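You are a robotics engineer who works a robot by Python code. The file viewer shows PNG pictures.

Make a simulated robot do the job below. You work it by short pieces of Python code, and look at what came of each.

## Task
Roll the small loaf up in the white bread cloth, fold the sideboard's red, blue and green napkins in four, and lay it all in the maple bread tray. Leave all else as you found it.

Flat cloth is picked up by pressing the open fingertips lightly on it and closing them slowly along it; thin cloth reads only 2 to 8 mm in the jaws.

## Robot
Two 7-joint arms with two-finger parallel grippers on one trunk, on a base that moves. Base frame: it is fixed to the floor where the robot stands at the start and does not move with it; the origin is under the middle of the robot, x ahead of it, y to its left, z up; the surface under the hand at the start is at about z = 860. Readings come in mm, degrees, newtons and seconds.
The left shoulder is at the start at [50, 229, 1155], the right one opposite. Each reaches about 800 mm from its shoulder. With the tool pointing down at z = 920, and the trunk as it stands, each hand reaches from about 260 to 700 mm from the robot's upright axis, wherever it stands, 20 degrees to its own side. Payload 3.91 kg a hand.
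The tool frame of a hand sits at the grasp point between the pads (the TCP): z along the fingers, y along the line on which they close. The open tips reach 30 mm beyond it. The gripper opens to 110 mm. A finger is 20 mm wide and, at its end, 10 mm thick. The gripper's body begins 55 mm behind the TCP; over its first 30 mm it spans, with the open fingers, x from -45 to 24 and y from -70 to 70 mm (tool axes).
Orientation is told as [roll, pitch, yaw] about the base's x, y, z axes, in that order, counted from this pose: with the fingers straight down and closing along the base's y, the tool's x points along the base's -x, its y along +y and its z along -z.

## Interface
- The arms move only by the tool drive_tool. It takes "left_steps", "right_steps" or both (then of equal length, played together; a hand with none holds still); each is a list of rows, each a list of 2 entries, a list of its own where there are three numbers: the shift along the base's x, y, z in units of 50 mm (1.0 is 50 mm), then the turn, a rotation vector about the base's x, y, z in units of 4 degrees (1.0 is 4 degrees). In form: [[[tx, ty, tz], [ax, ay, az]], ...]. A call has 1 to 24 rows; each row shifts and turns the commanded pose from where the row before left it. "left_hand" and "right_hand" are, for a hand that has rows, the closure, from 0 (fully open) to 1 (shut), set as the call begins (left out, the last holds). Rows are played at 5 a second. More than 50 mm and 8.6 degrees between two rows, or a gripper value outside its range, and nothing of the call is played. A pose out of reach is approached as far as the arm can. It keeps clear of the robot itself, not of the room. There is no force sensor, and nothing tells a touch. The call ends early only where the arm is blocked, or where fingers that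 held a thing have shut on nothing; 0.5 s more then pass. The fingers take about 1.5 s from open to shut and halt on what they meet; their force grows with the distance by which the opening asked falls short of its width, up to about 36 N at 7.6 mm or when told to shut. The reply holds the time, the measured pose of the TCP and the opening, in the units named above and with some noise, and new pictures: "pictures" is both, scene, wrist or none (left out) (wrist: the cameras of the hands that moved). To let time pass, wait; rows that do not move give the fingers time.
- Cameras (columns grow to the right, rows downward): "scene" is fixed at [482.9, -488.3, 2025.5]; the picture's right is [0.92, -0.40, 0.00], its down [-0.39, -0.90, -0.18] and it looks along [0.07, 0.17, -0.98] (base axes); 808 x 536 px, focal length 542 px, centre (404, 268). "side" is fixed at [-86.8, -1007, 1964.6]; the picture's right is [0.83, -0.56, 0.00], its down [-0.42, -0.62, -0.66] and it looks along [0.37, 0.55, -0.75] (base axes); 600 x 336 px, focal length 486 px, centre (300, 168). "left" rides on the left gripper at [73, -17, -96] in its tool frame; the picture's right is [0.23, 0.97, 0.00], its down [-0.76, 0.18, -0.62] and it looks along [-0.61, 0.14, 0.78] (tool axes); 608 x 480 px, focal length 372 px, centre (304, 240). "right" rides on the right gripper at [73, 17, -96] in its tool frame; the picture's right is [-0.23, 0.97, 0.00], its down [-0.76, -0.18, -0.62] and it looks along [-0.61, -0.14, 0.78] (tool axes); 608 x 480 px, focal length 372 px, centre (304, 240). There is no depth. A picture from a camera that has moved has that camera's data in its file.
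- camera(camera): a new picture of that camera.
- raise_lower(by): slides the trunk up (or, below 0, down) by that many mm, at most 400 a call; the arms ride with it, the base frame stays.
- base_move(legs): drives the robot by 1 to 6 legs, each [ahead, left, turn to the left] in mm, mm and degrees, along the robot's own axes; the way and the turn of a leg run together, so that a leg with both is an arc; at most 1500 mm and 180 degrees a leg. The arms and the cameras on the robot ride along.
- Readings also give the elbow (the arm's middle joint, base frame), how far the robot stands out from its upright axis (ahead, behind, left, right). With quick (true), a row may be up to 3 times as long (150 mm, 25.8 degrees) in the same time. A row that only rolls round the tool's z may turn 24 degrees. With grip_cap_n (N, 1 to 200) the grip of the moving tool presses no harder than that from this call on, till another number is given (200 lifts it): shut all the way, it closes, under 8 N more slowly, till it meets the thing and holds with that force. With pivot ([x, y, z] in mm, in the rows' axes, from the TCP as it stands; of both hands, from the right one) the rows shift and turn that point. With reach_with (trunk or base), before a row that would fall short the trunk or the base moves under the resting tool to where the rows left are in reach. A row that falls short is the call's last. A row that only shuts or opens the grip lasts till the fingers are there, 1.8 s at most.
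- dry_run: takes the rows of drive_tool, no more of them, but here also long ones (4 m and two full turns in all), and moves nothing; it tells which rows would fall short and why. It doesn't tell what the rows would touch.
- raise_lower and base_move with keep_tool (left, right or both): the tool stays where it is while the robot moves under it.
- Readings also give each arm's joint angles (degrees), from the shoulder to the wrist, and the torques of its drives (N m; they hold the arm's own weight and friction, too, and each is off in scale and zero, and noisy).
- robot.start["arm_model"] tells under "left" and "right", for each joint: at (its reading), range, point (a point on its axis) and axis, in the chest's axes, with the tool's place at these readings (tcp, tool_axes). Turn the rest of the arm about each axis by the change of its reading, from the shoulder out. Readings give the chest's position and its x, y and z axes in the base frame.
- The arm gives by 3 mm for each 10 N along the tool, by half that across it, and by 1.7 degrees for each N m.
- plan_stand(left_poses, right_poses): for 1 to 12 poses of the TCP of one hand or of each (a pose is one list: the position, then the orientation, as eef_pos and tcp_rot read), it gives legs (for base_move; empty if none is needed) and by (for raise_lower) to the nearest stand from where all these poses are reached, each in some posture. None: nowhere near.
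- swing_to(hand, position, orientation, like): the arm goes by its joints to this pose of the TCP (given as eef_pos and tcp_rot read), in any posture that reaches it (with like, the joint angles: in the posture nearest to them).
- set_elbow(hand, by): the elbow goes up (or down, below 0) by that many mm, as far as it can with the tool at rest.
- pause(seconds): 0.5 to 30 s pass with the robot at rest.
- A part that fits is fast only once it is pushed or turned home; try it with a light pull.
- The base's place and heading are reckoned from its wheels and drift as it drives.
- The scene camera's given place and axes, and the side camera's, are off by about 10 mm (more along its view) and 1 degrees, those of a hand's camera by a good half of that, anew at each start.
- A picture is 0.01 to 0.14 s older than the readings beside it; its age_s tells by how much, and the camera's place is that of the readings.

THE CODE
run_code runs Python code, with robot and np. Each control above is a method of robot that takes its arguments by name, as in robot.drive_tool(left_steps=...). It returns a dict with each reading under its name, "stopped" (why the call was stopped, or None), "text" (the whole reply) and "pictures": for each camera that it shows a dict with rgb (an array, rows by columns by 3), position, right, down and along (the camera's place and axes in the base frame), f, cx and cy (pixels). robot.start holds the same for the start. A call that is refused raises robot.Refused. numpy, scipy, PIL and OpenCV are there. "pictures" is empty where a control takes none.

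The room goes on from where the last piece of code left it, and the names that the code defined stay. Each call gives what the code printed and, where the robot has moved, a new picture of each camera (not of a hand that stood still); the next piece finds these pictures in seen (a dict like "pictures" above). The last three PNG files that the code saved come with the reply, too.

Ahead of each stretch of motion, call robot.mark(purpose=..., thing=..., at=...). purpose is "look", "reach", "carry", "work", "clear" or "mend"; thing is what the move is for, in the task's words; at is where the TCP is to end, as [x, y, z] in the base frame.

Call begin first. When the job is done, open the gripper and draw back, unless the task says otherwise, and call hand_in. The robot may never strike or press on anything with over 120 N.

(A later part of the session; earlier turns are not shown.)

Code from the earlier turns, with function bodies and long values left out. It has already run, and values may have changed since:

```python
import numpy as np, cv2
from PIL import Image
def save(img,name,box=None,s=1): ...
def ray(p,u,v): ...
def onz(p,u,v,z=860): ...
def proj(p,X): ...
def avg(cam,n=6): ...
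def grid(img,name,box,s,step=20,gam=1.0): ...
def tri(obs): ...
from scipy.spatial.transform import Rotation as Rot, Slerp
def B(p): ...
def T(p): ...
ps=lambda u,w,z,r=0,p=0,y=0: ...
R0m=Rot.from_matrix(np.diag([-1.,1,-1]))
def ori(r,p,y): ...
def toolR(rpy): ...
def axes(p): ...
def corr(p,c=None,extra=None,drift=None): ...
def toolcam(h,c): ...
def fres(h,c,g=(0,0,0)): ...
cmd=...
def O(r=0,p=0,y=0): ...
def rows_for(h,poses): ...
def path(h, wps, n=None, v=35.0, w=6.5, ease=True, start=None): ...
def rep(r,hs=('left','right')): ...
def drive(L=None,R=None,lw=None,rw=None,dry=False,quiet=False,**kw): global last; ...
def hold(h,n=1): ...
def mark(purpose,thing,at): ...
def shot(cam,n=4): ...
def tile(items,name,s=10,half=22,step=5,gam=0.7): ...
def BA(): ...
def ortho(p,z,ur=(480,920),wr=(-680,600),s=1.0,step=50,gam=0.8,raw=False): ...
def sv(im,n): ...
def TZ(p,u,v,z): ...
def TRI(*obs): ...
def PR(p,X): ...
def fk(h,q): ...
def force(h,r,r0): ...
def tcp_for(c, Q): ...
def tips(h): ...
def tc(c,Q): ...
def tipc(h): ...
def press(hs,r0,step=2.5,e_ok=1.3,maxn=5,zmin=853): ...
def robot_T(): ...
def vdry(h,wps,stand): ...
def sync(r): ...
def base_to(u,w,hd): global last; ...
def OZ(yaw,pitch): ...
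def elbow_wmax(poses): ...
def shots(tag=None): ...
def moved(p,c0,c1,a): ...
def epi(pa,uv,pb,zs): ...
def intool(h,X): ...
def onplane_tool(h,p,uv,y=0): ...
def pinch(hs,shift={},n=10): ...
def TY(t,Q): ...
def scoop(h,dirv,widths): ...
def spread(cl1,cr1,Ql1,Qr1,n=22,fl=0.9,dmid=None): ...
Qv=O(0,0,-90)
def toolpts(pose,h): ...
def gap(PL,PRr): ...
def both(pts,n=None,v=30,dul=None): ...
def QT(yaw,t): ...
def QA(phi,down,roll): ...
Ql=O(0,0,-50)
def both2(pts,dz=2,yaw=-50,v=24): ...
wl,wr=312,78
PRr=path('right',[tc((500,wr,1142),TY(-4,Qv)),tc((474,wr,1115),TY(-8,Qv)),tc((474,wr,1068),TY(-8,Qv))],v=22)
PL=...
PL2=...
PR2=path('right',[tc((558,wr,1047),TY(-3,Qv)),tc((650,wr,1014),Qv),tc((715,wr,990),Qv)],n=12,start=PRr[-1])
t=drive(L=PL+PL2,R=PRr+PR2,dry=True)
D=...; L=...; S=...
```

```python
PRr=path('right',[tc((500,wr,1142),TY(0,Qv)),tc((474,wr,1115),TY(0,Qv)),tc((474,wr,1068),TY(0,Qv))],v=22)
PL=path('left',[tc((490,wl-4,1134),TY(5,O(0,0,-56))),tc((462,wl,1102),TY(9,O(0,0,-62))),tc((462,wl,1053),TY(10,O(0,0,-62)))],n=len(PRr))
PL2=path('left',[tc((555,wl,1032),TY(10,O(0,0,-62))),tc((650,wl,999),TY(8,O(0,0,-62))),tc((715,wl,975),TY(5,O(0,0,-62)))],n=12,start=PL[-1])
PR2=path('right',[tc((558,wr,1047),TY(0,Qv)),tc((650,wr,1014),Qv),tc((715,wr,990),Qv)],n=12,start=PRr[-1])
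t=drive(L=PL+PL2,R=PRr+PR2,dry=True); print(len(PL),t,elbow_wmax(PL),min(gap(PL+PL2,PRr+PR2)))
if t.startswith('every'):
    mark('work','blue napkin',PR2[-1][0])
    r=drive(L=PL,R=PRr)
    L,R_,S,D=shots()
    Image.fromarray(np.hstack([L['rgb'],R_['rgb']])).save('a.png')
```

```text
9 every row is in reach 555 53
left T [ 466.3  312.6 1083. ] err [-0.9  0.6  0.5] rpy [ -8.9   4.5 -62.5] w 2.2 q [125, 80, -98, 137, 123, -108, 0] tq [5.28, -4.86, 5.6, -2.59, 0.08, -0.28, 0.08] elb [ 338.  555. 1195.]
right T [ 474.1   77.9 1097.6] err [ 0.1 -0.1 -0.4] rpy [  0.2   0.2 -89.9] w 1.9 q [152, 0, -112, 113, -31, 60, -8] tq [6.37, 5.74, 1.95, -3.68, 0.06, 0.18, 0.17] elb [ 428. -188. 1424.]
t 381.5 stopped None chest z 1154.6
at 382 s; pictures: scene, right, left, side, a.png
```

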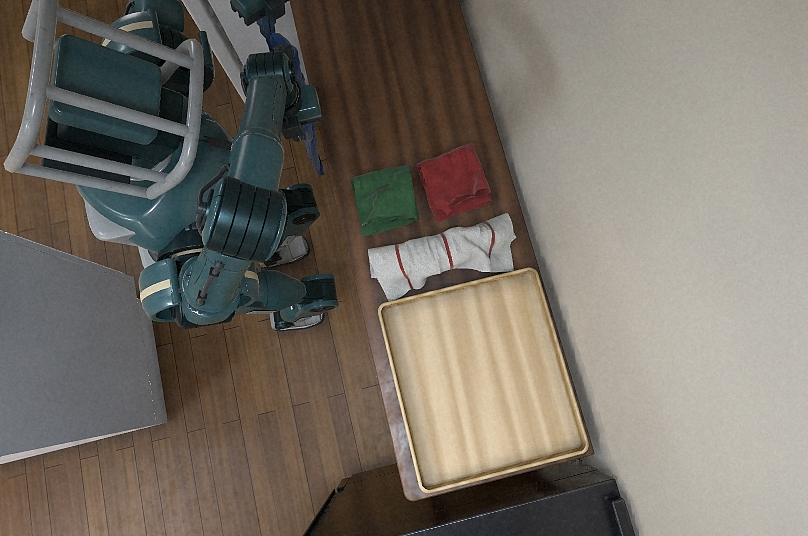

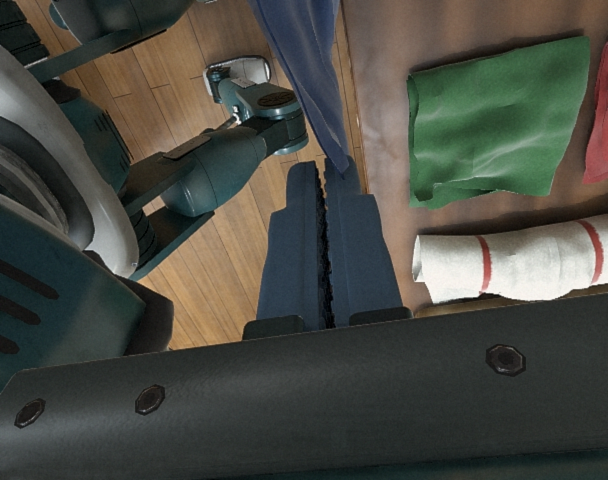

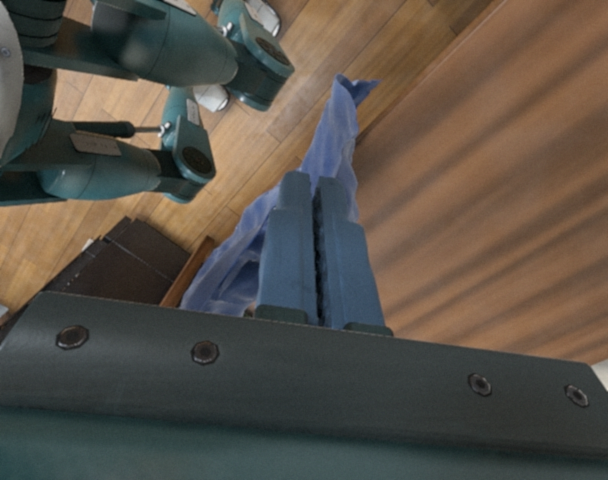

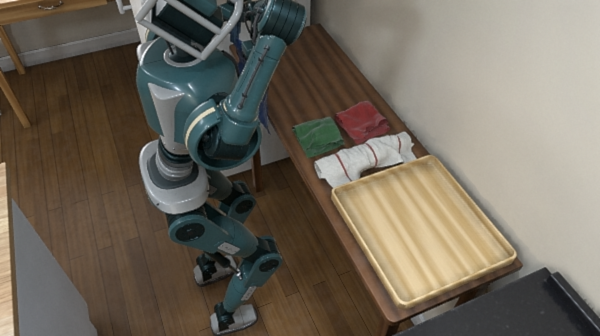

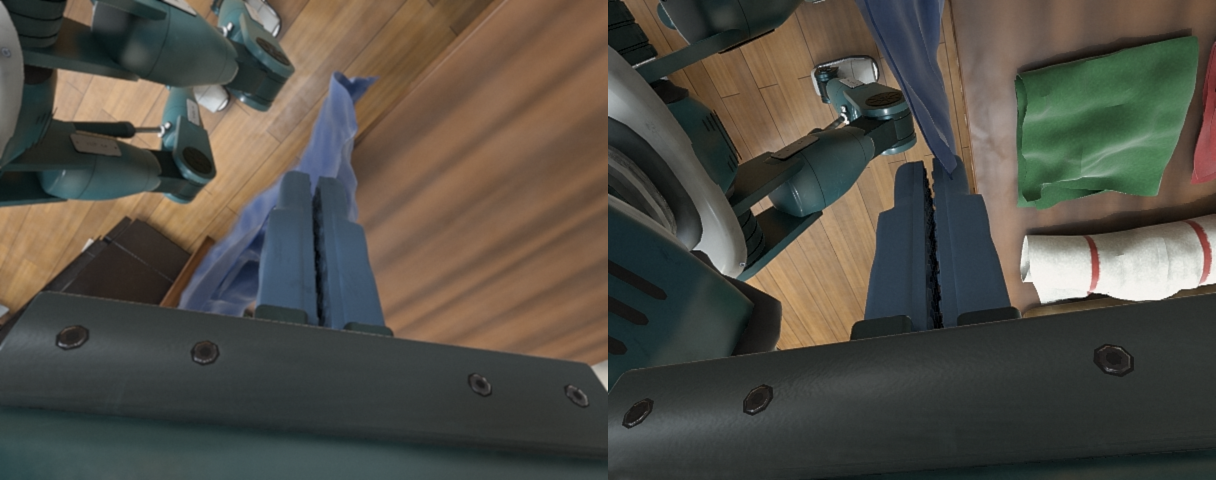

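```python
r=drive(L=PL2,R=PR2)
L,R_,S,D=shots()
Image.fromarray(np.hstack([L['rgb'],R_['rgb']])).save('a.png')
sv(ortho(S,864,(480,800),(0,420),2.6,50,0.7),'b.png')
sv(np.hstack([ortho(L,864,(500,760),(150,400),2.6,20,0.7),ortho(R_,864,(500,760),(0,200),2.6,20,0.7)]),'c.png')
```

```text
left T [ 717.7  312.3 1005.3] err [0.1 0.3 0.4] rpy [ -4.6   2.2 -62.3] w 2.2 q [106, 50, -106, 88, 103, -91, -25] tq [11.87, -1.89, 7.48, -1.63, -0.21, -0.24, 0.05] elb [ 484.  477. 1208.]
right T [ 715.9   77.7 1019.3] err [ 0.9 -0.3 -0.7] rpy [  0.1   0.  -90.2] w 1.9 q [120, -6, -126, 68, -45, 70, -33] tq [13.54, 4.0, 2.8, -3.09, -0.14, 0.14, 0.23] elb [ 545. -154. 1298.]
t 385.1 stopped None chest z 1155.3
at 385 s; pictures: scene, right, left, side, a.png, b.png, c.png
```

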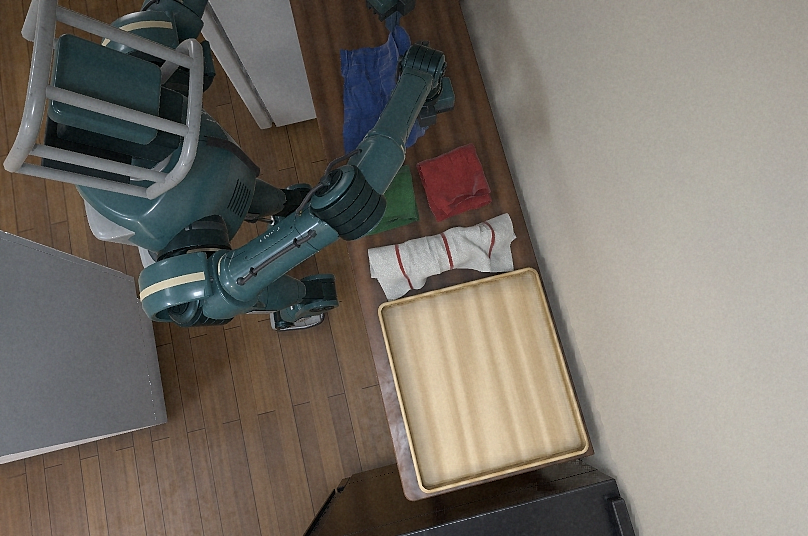

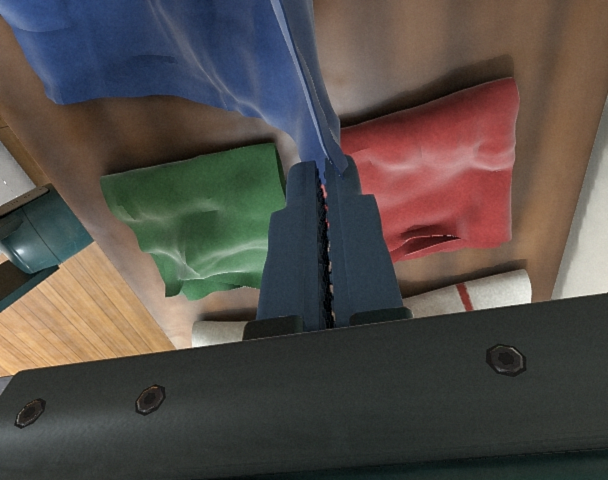

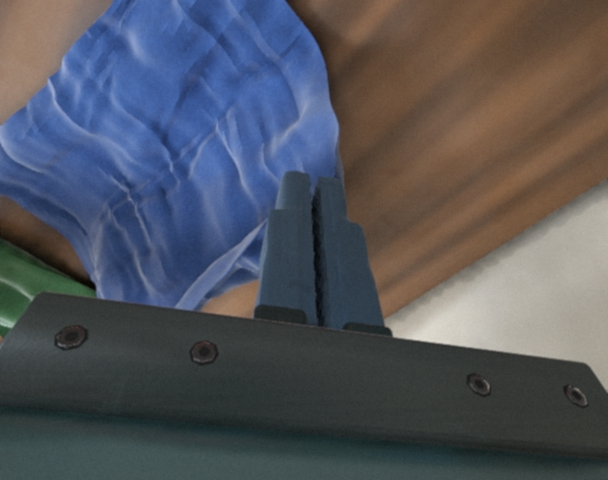

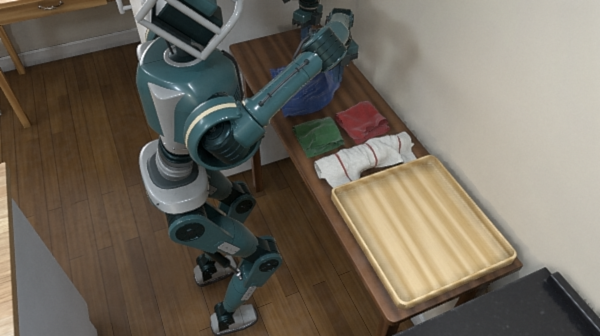

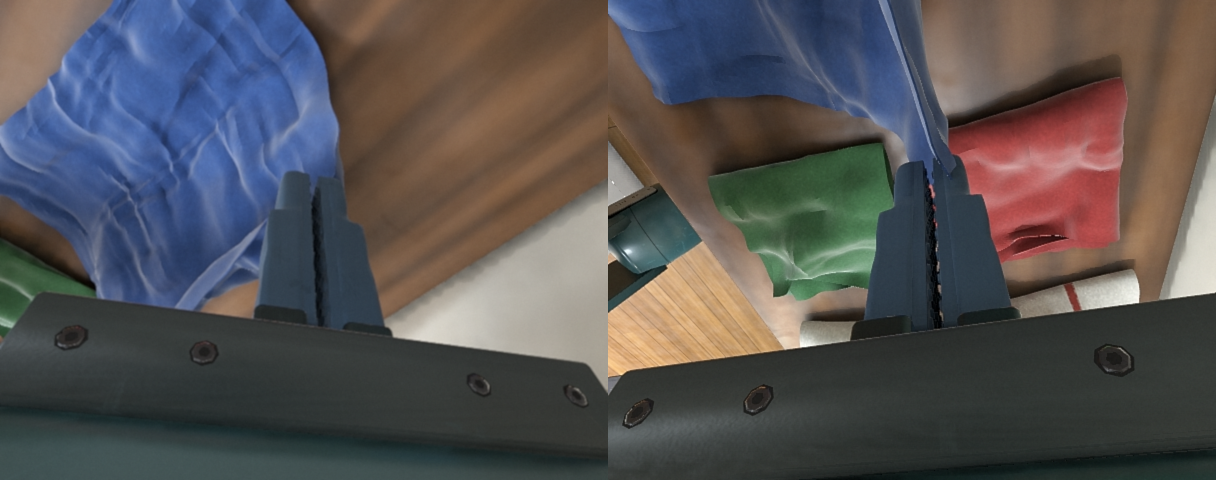

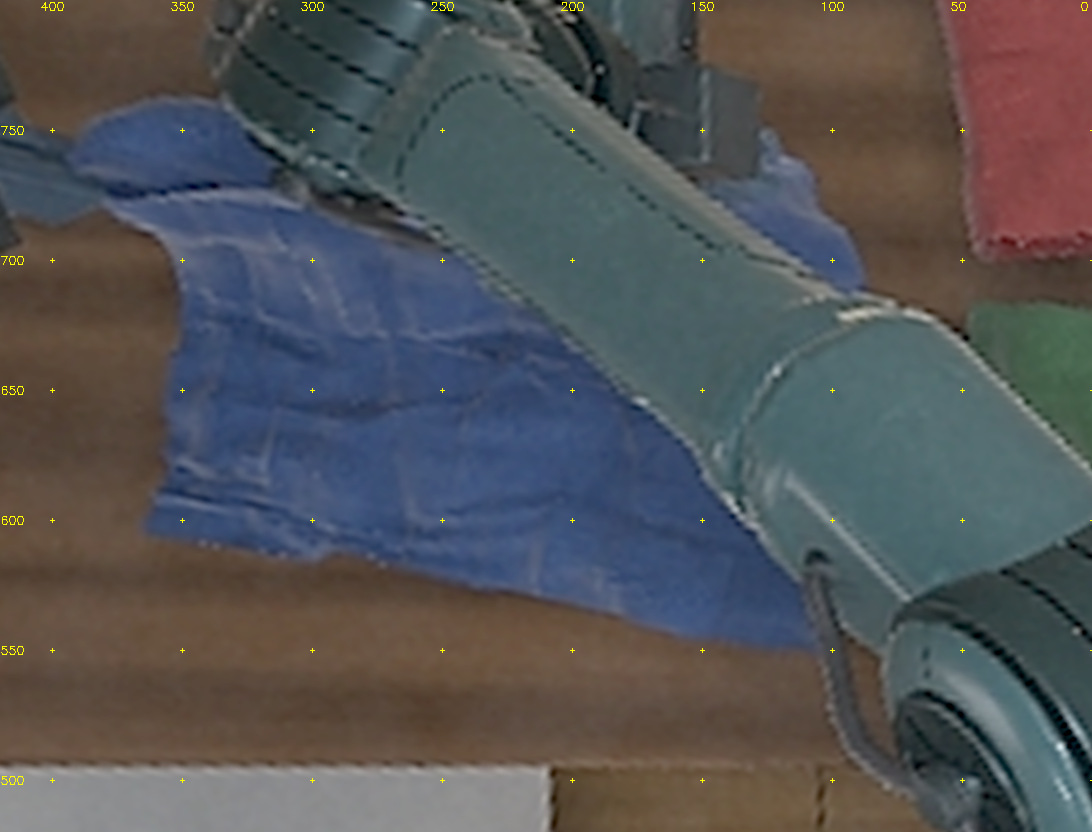

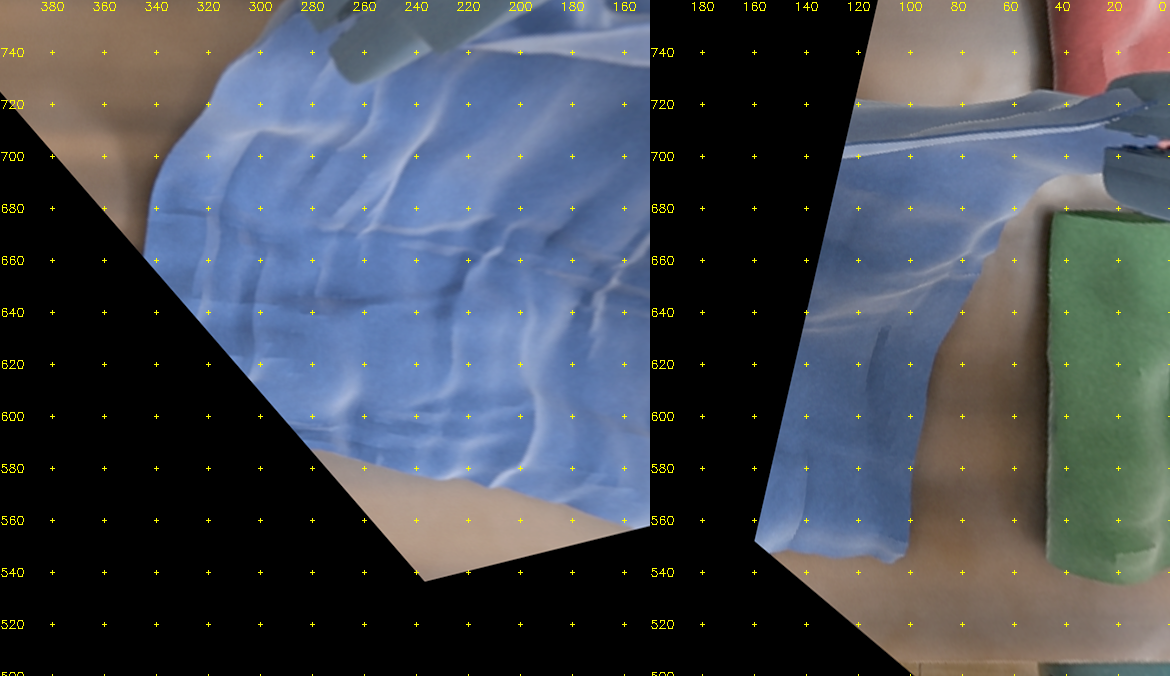

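```python
C0=np.array([547,103,0.]); ef=np.array([0.984,-0.177,0]); et=np.array([0.177,0.984,0])
def SP(s,t,z): return C0+ef*s+et*t+[0,0,z]
RZ=lambda a,Q: Rot.from_euler('z',a,degrees=True)*Q
PRr=path('right',[tc(SP(138,7,980),RZ(-3,TY(-6,Qv))),tc(SP(90,9,952),RZ(-6,TY(-14,Qv))),tc(SP(48,11,920),RZ(-9,TY(-22,Qv))),tc(SP(25,12,897),RZ(-10,TY(-24,Qv))),tc(SP(24,12,877),RZ(-10,TY(-24,Qv)))],n=13)
PL=path('left',[tc(SP(108,238,966),TY(2,O(0,0,-61))),tc(SP(72,243,944),O(0,0,-59)),tc(SP(36,247,917),O(0,0,-57)),tc(SP(14,250,893),O(0,0,-55)),tc(SP(12,250,870),O(0,0,-55))],n=13)
t=drive(L=PL,R=PRr,dry=True); print(t,elbow_wmax(PL),gap(PL,PRr),[int(np.linalg.norm((a[0]+(a[1]*R0m).apply([0,0,30]))-(b[0]+(b[1]*R0m).apply([0,0,30])))) for a,b in zip(PL,PRr)])
if t.startswith('every'):
    mark('work','blue napkin',PRr[-1][0])
    r=drive(L=PL,R=PRr)
    L,R_,S,D=shots()
    Image.fromarray(np.hstack([L['rgb'],R_['rgb']])).save('a.png')
    sv(ortho(S,866,(480,800),(0,420),2.6,50,0.7),'b.png')
```

```text
every row is in reach 545 [72, 71, 69, 68, 67, 65, 64, 64, 64, 65, 66, 66, 66] [234, 234, 234, 235, 236, 236, 237, 237, 238, 238, 238, 238, 238]
left T [602.3 347.7 899.8] err [-0.8  0.8 -0.2] rpy [  0.   -0.1 -55.2] w 2.4 q [99, 72, -114, 118, 86, -76, -9] tq [7.87, -1.78, 6.94, -0.99, -0.27, -0.25, -0.01] elb [ 387.  543. 1165.]
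right T [561.1 113.  904. ] err [ 0.4  0.3 -0.4] rpy [ 24.    0.1 -99.9] w 1.9 q [114, -16, -120, 106, -96, 64, 42] tq [9.67, 4.43, 3.45, -0.48, 0.01, 0.5, 0.18] elb [ 545. -100. 1267.]
t 388.2 stopped None chest z 1155.0
at 388 s; pictures: scene, right, left, side, a.png, b.png
```

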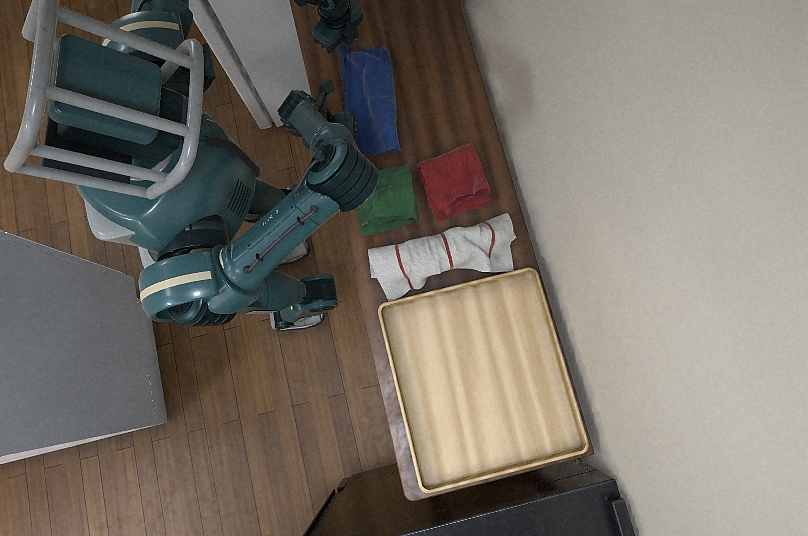

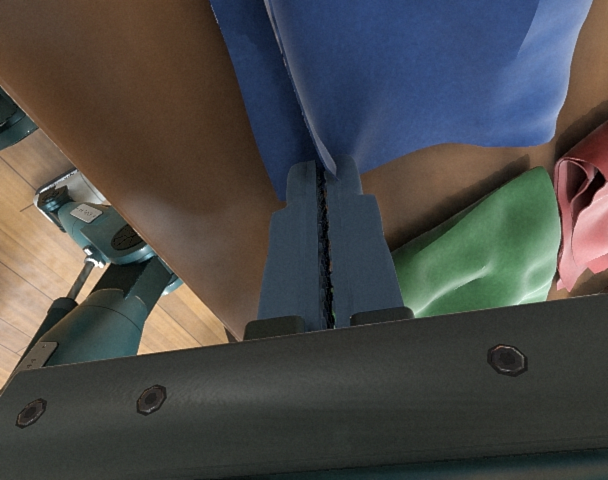

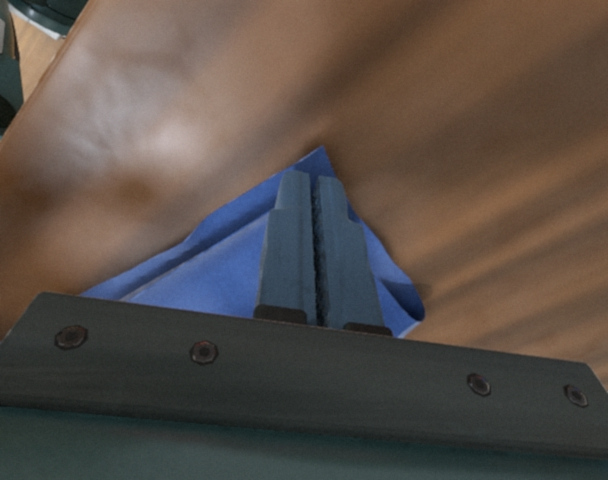

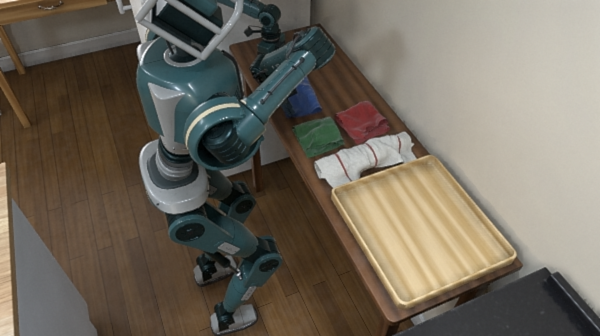

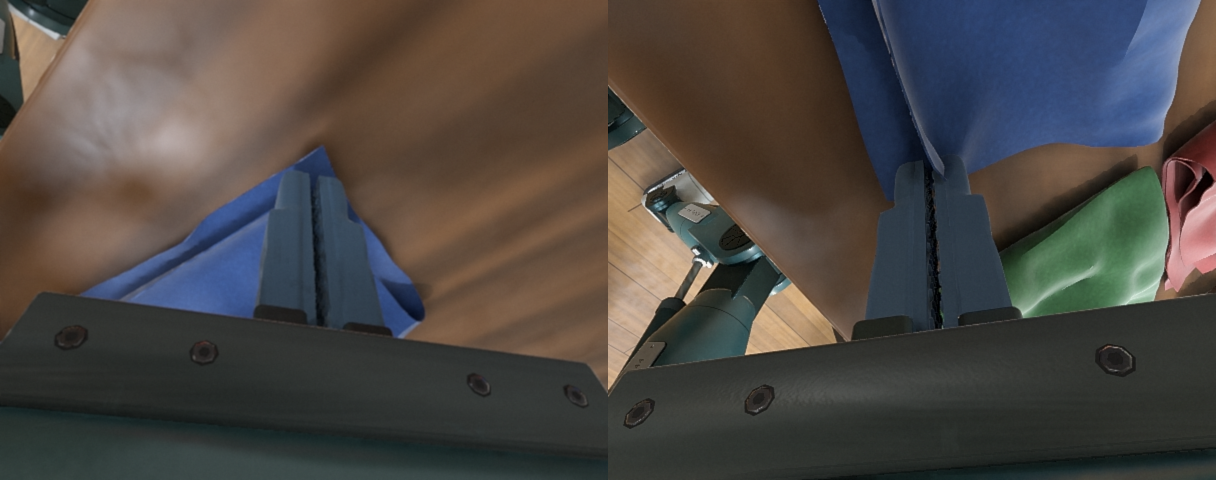

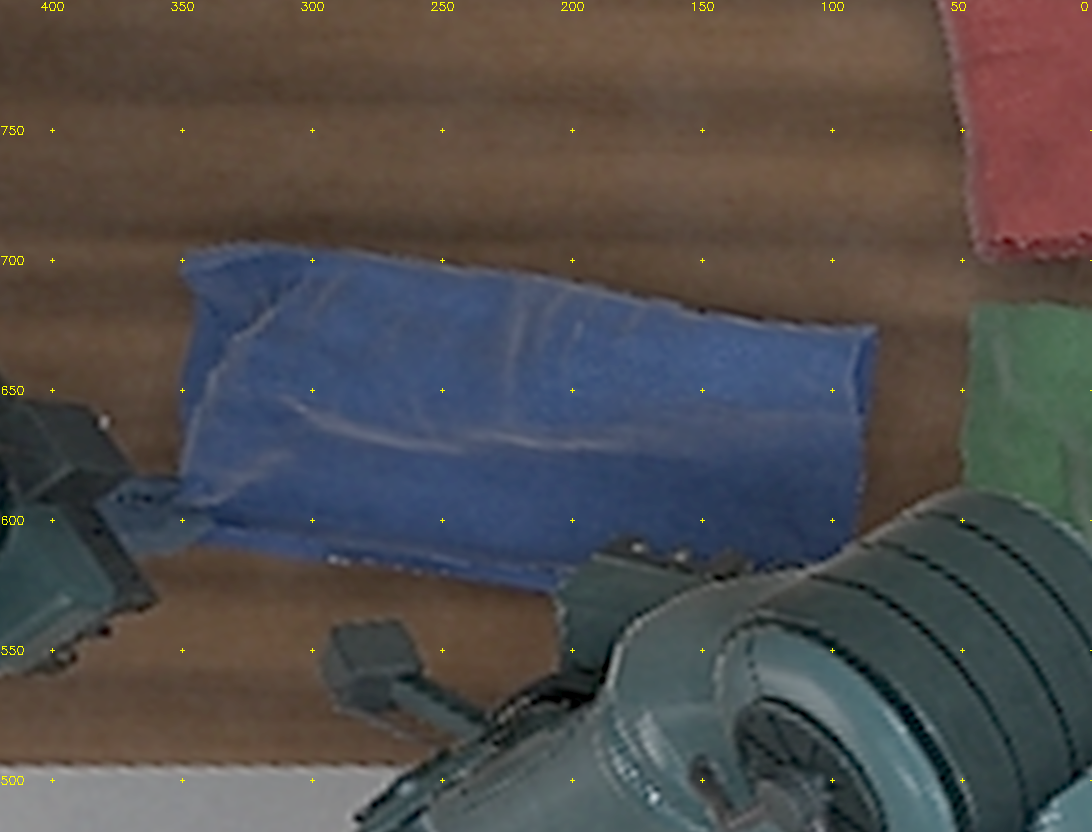

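```python
Ql=cmd['left'][1]; cl=tipc('left'); cr=tipc('right'); Qr0=cmd['right'][1]
mark('clear','blue napkin',tc((645,335,900),O(-1.2,0,-8))[0])
r=drive(L=path('left',[tc(cl+[0,0,-7],Ql)],n=1),R=hold('right',1),quiet=True)
r=drive(L=hold('left',1),R=hold('right',1),lw=30,rw=26,grip_cap_n=200,quiet=True)
PL=path('left',[tc(cl+[0,0,28],Ql),tc((625,342,918),O(0,0,-35)),tc((645,335,905),O(-1.2,0,-8))],n=14)
PRr=path('right',[tc(cr-ef*14+[0,0,30],Qr0),((555,20,1000),TY(-14,O(0,0,-88))),((570,-240,1030),O(0,0,-55))],n=14)
print(drive(L=PL,R=PRr,dry=True),elbow_wmax(PL))
r=drive(L=PL[:4],R=PRr[:4],quiet=True); r=drive(L=PL[4:],R=PRr[4:],lw=52)
L,R_,S,D=shots()
Image.fromarray(L['rgb']).resize((1216,960),Image.BICUBIC).save('a.png')
sv(ortho(S,866,(520,740),(50,410),3.2,20,0.6),'b.png')
sv(ortho(L,864,(560,760),(200,400),4.5,20,0.8),'c.png')
```

```text
every row is in reach 546
left T [643.9 336.6 934.7] err [-1.2  1.  -0.3] rpy [-1.3 -0.1 -7.9] w 52.3 q [102, 66, -110, 110, 92, -79, 35] tq [9.09, -2.29, 7.2, -0.6, 0.01, 0.05, 0.06] elb [ 416.  529. 1177.]
right T [ 570.1 -240.7 1029.8] err [ 0.1 -0.7 -0.2] rpy [  0.1   0.  -55. ] w 25.9 q [124, 67, -114, 128, -76, 88, -68] tq [6.68, -4.09, 4.7, -1.08, 0.02, 0.09, 0.24] elb [ 392. -483. 1224.]
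t 393.3 stopped None chest z 1155.1
at 393 s; pictures: scene, right, left, side, a.png, b.png, c.png
```

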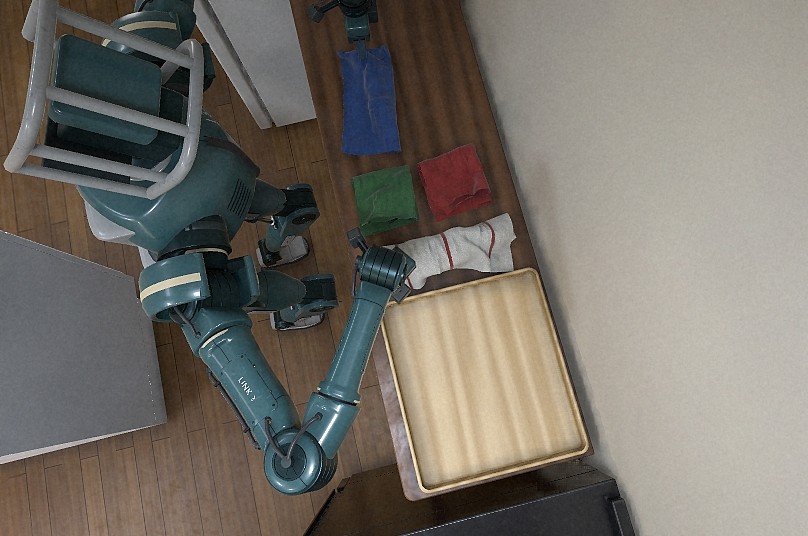

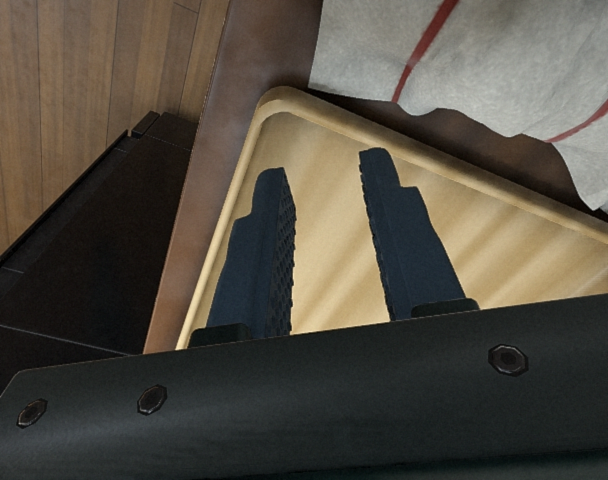

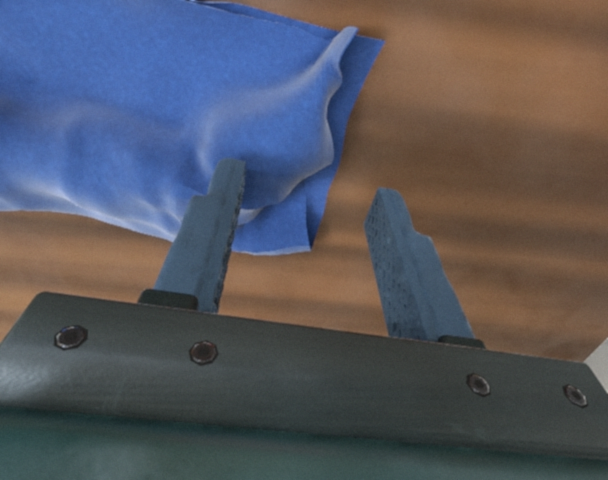

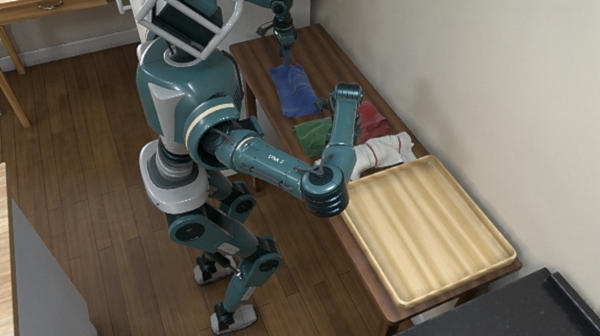

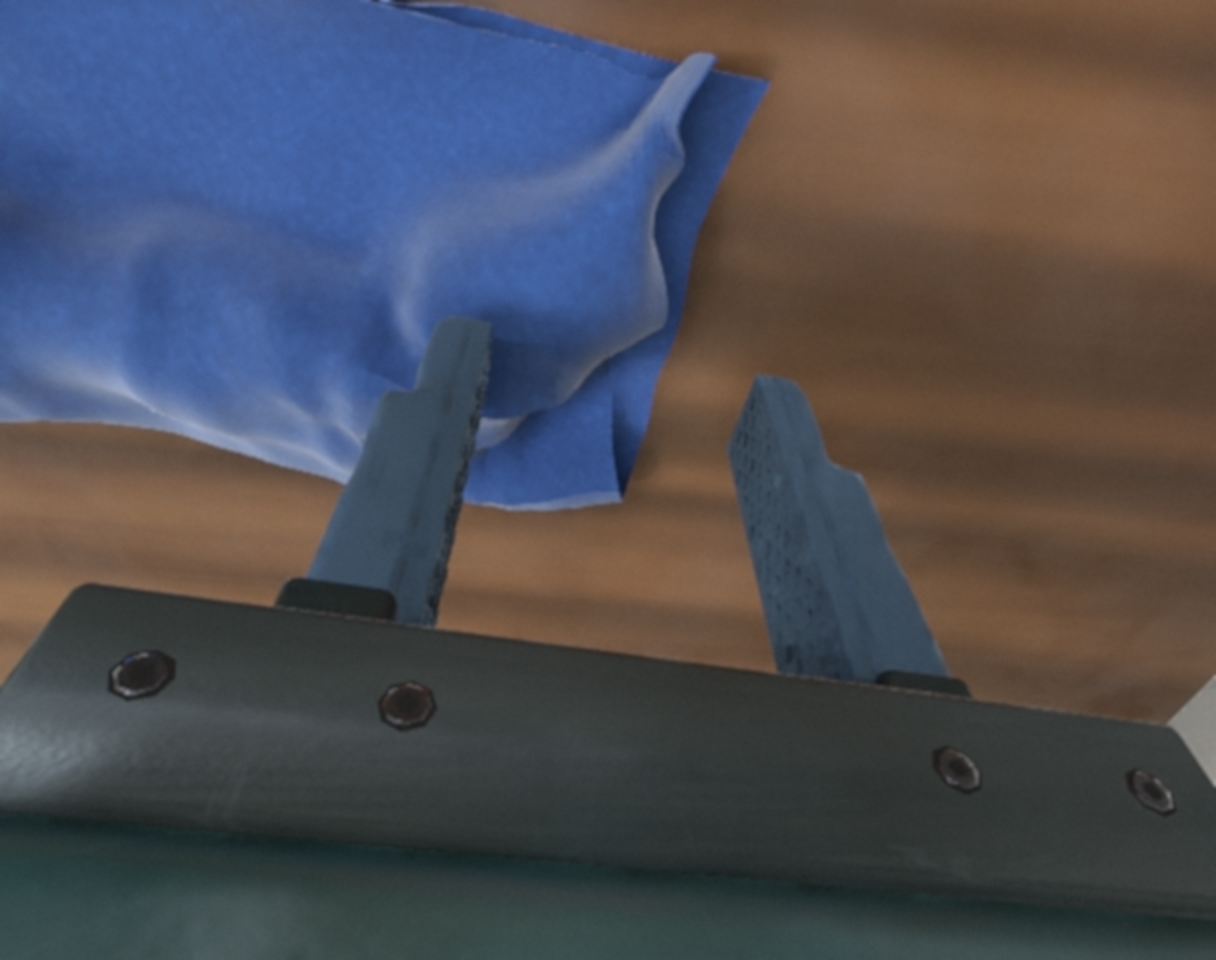

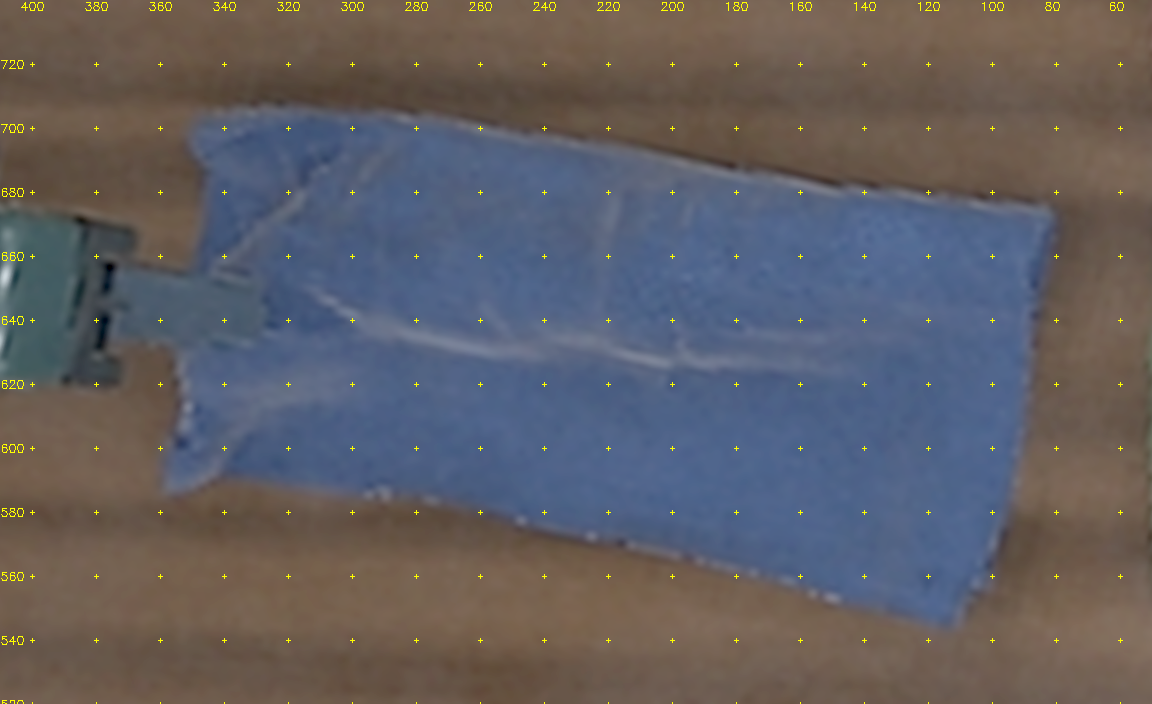

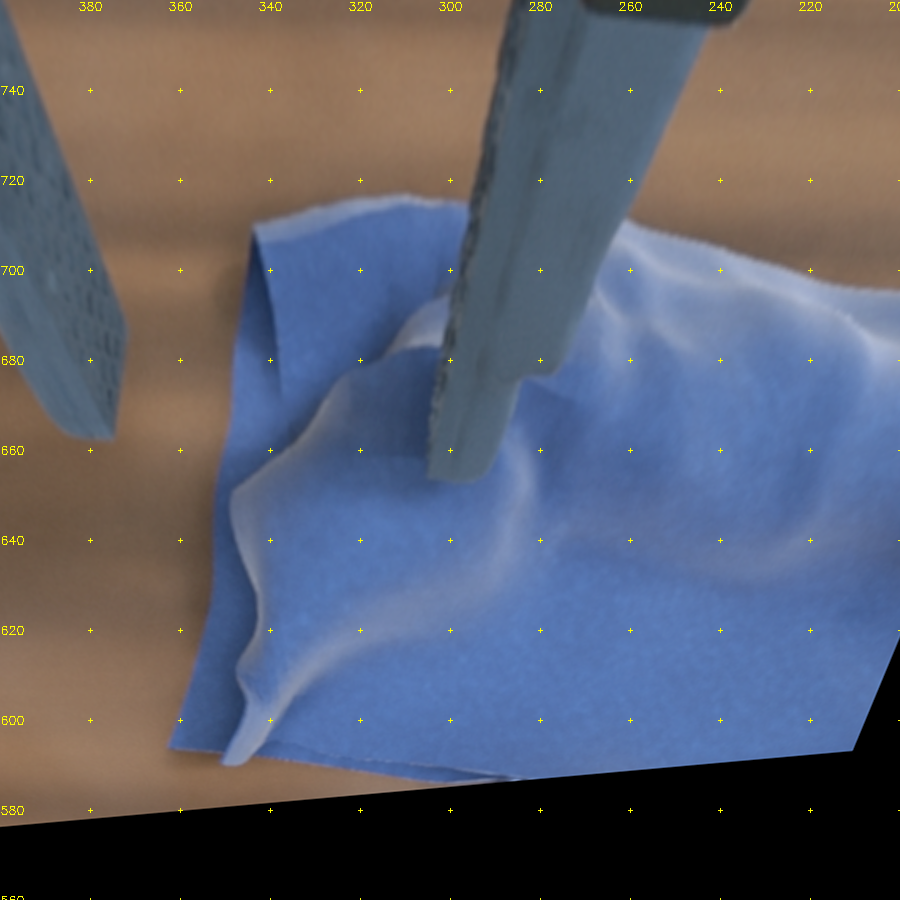

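```python
Q=O(-1.2,0,-8); dv=np.array([-0.139,-0.990,0])
mark('reach','blue napkin',tc((640,328,857),Q)[0])
r0=drive(L=path('left',[tc((640,329,890),Q),tc((640,328,862),Q)],n=4),lw=60,quiet=True)
r=press(['left'],r0,step=2.5,maxn=4,e_ok=1.8)
La=shot('left',2)
r=scoop('left',dv,[48,36,24]); rep(r,['left'])
Lb=shot('left',2)
Image.fromarray(np.hstack([p['rgb'][20:330,130:480] for p in (La,Lb)])).resize((1400,620),Image.BICUBIC).save('a.png')
```

```text
left tip z 859.5 F [-2.3  1.4  3.9] err [-0.6  1.4  1.2]
left tip z 857.0 F [-1.5  1.   3.2] err [-0.6  1.4  1.5]
left tip z 854.5 F [-3.   1.8  9.7] err [-0.6  1.3  3.8]
left T [637.6 311.7 888.1] err [-0.   1.   3.6] rpy [-1.5 -0.  -7.9] w 23.5 q [97, 62, -113, 111, 88, -72, 41] tq [6.93, -1.66, 5.41, 0.01, 0.05, -0.03, 0.05] elb [ 435.  519. 1167.]
t 398.5 stopped None chest z 1156.1
at 398 s; pictures: scene, left, side, a.png
```

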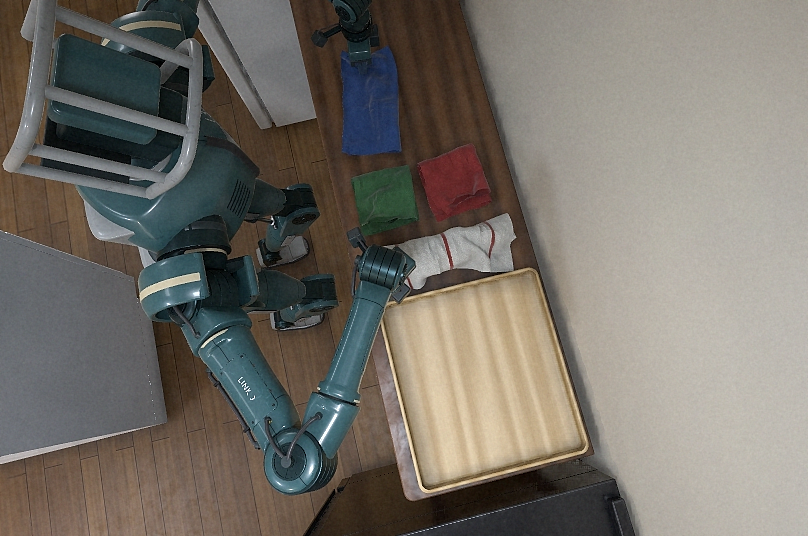

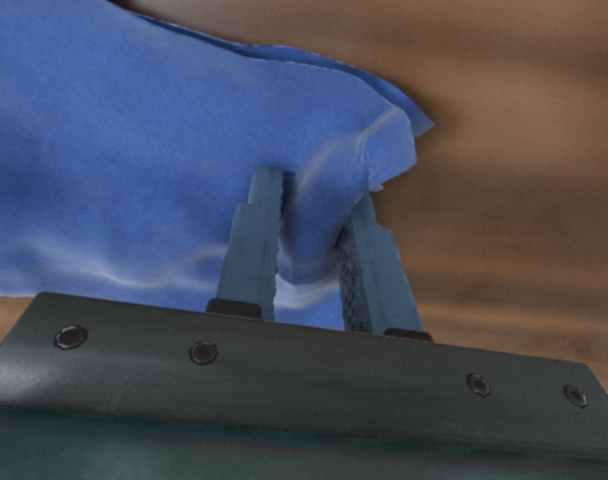

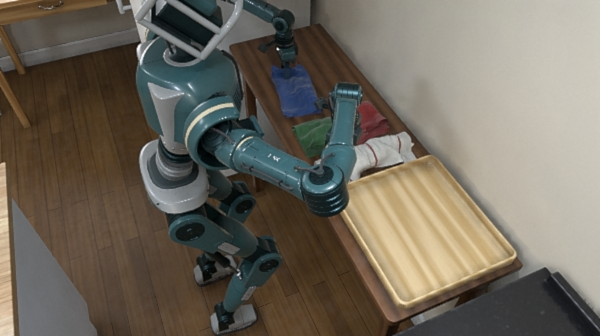

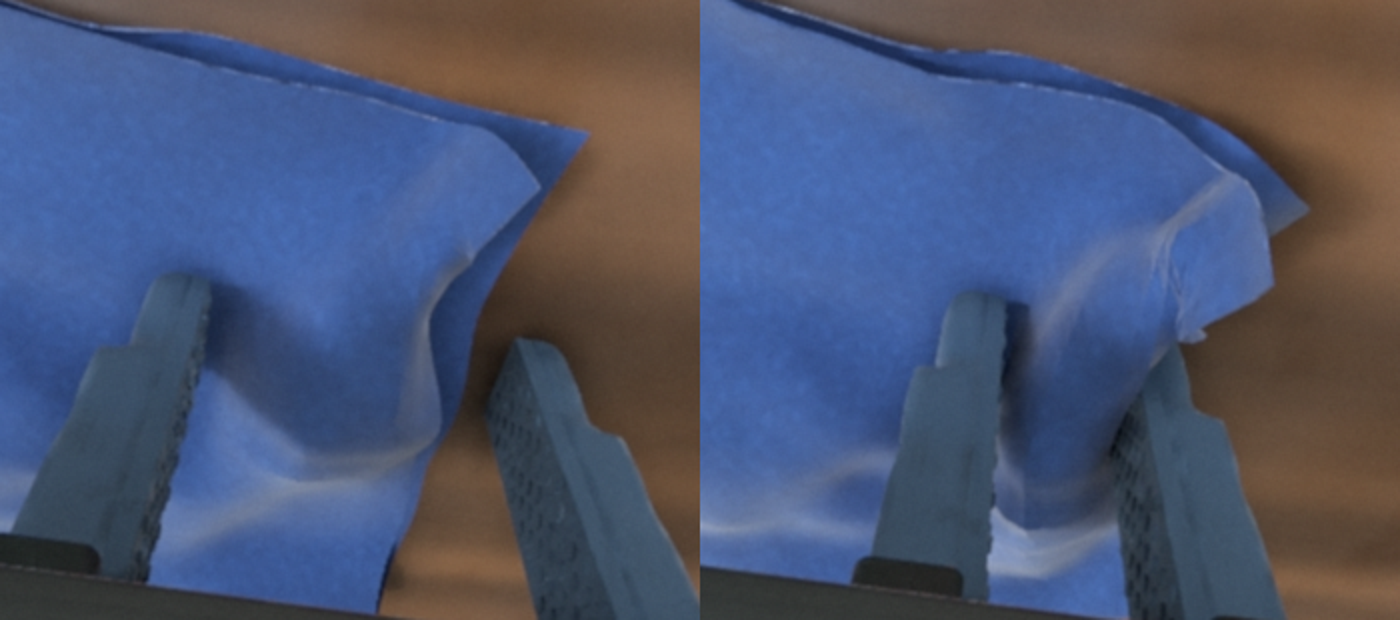

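```python
p0=cmd['left'][0].copy()
r=drive(L=path('left',[(p0+dv*5,None)],n=1),lw=14,grip_cap_n=200,quiet=True)
r=drive(L=path('left',[(p0+dv*11,None)],n=1),lw=0,grip_cap_n=200,quiet=True); print(r['left_gripper_width'])
if r['left_gripper_width']>4.5: r=drive(L=hold('left',3),quiet=True)
rep(r,['left']); c=tipc('left'); print(c)
if r['left_gripper_width']<5.5:
    Lp=path('left',[tc(c+dv*10+[0,0,40],O(-3,0,-8)),tc(c+dv*36+[0,0,70],O(-4,0,-8))],n=5)
    mark('work','blue napkin',tc((616,135,880),O(22,0,-8))[0])
    r=drive(L=Lp)
L,R_,S,D=shots()
Image.fromarray(L['rgb']).resize((1216,960),Image.BICUBIC).save('a.png')
sv(ortho(S,866,(520,740),(50,410),3.2,20,0.6),'b.png')
grid(D['rgb'],'c.png',(250,30,350,130),9,20,0.7)
```

```text
3.6
left T [635.5 301.1 888.5] err [-0.6  1.3  4. ] rpy [-1.3 -0.3 -7.9] w 3.6 q [96, 61, -112, 112, 87, -72, 43] tq [6.96, -2.8, 5.34, -0.06, 0.31, 0.2, 0.02] elb [ 440.  516. 1166.]
t 399.8 stopped None chest z 1156.1
[635.9551 299.191  854.5   ]
left T [630.4 266.6 955.8] err [-0.9  1.   1.4] rpy [-4.   0.  -7.8] w 3.4 q [104, 60, -108, 116, 96, -78, 47] tq [9.51, -2.06, 7.4, -0.99, 0.11, 0.08, -0.03] elb [ 445.  511. 1190.]
t 401.4 stopped None chest z 1155.5
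at 401 s; pictures: scene, left, side, a.png, b.png, c.png
```

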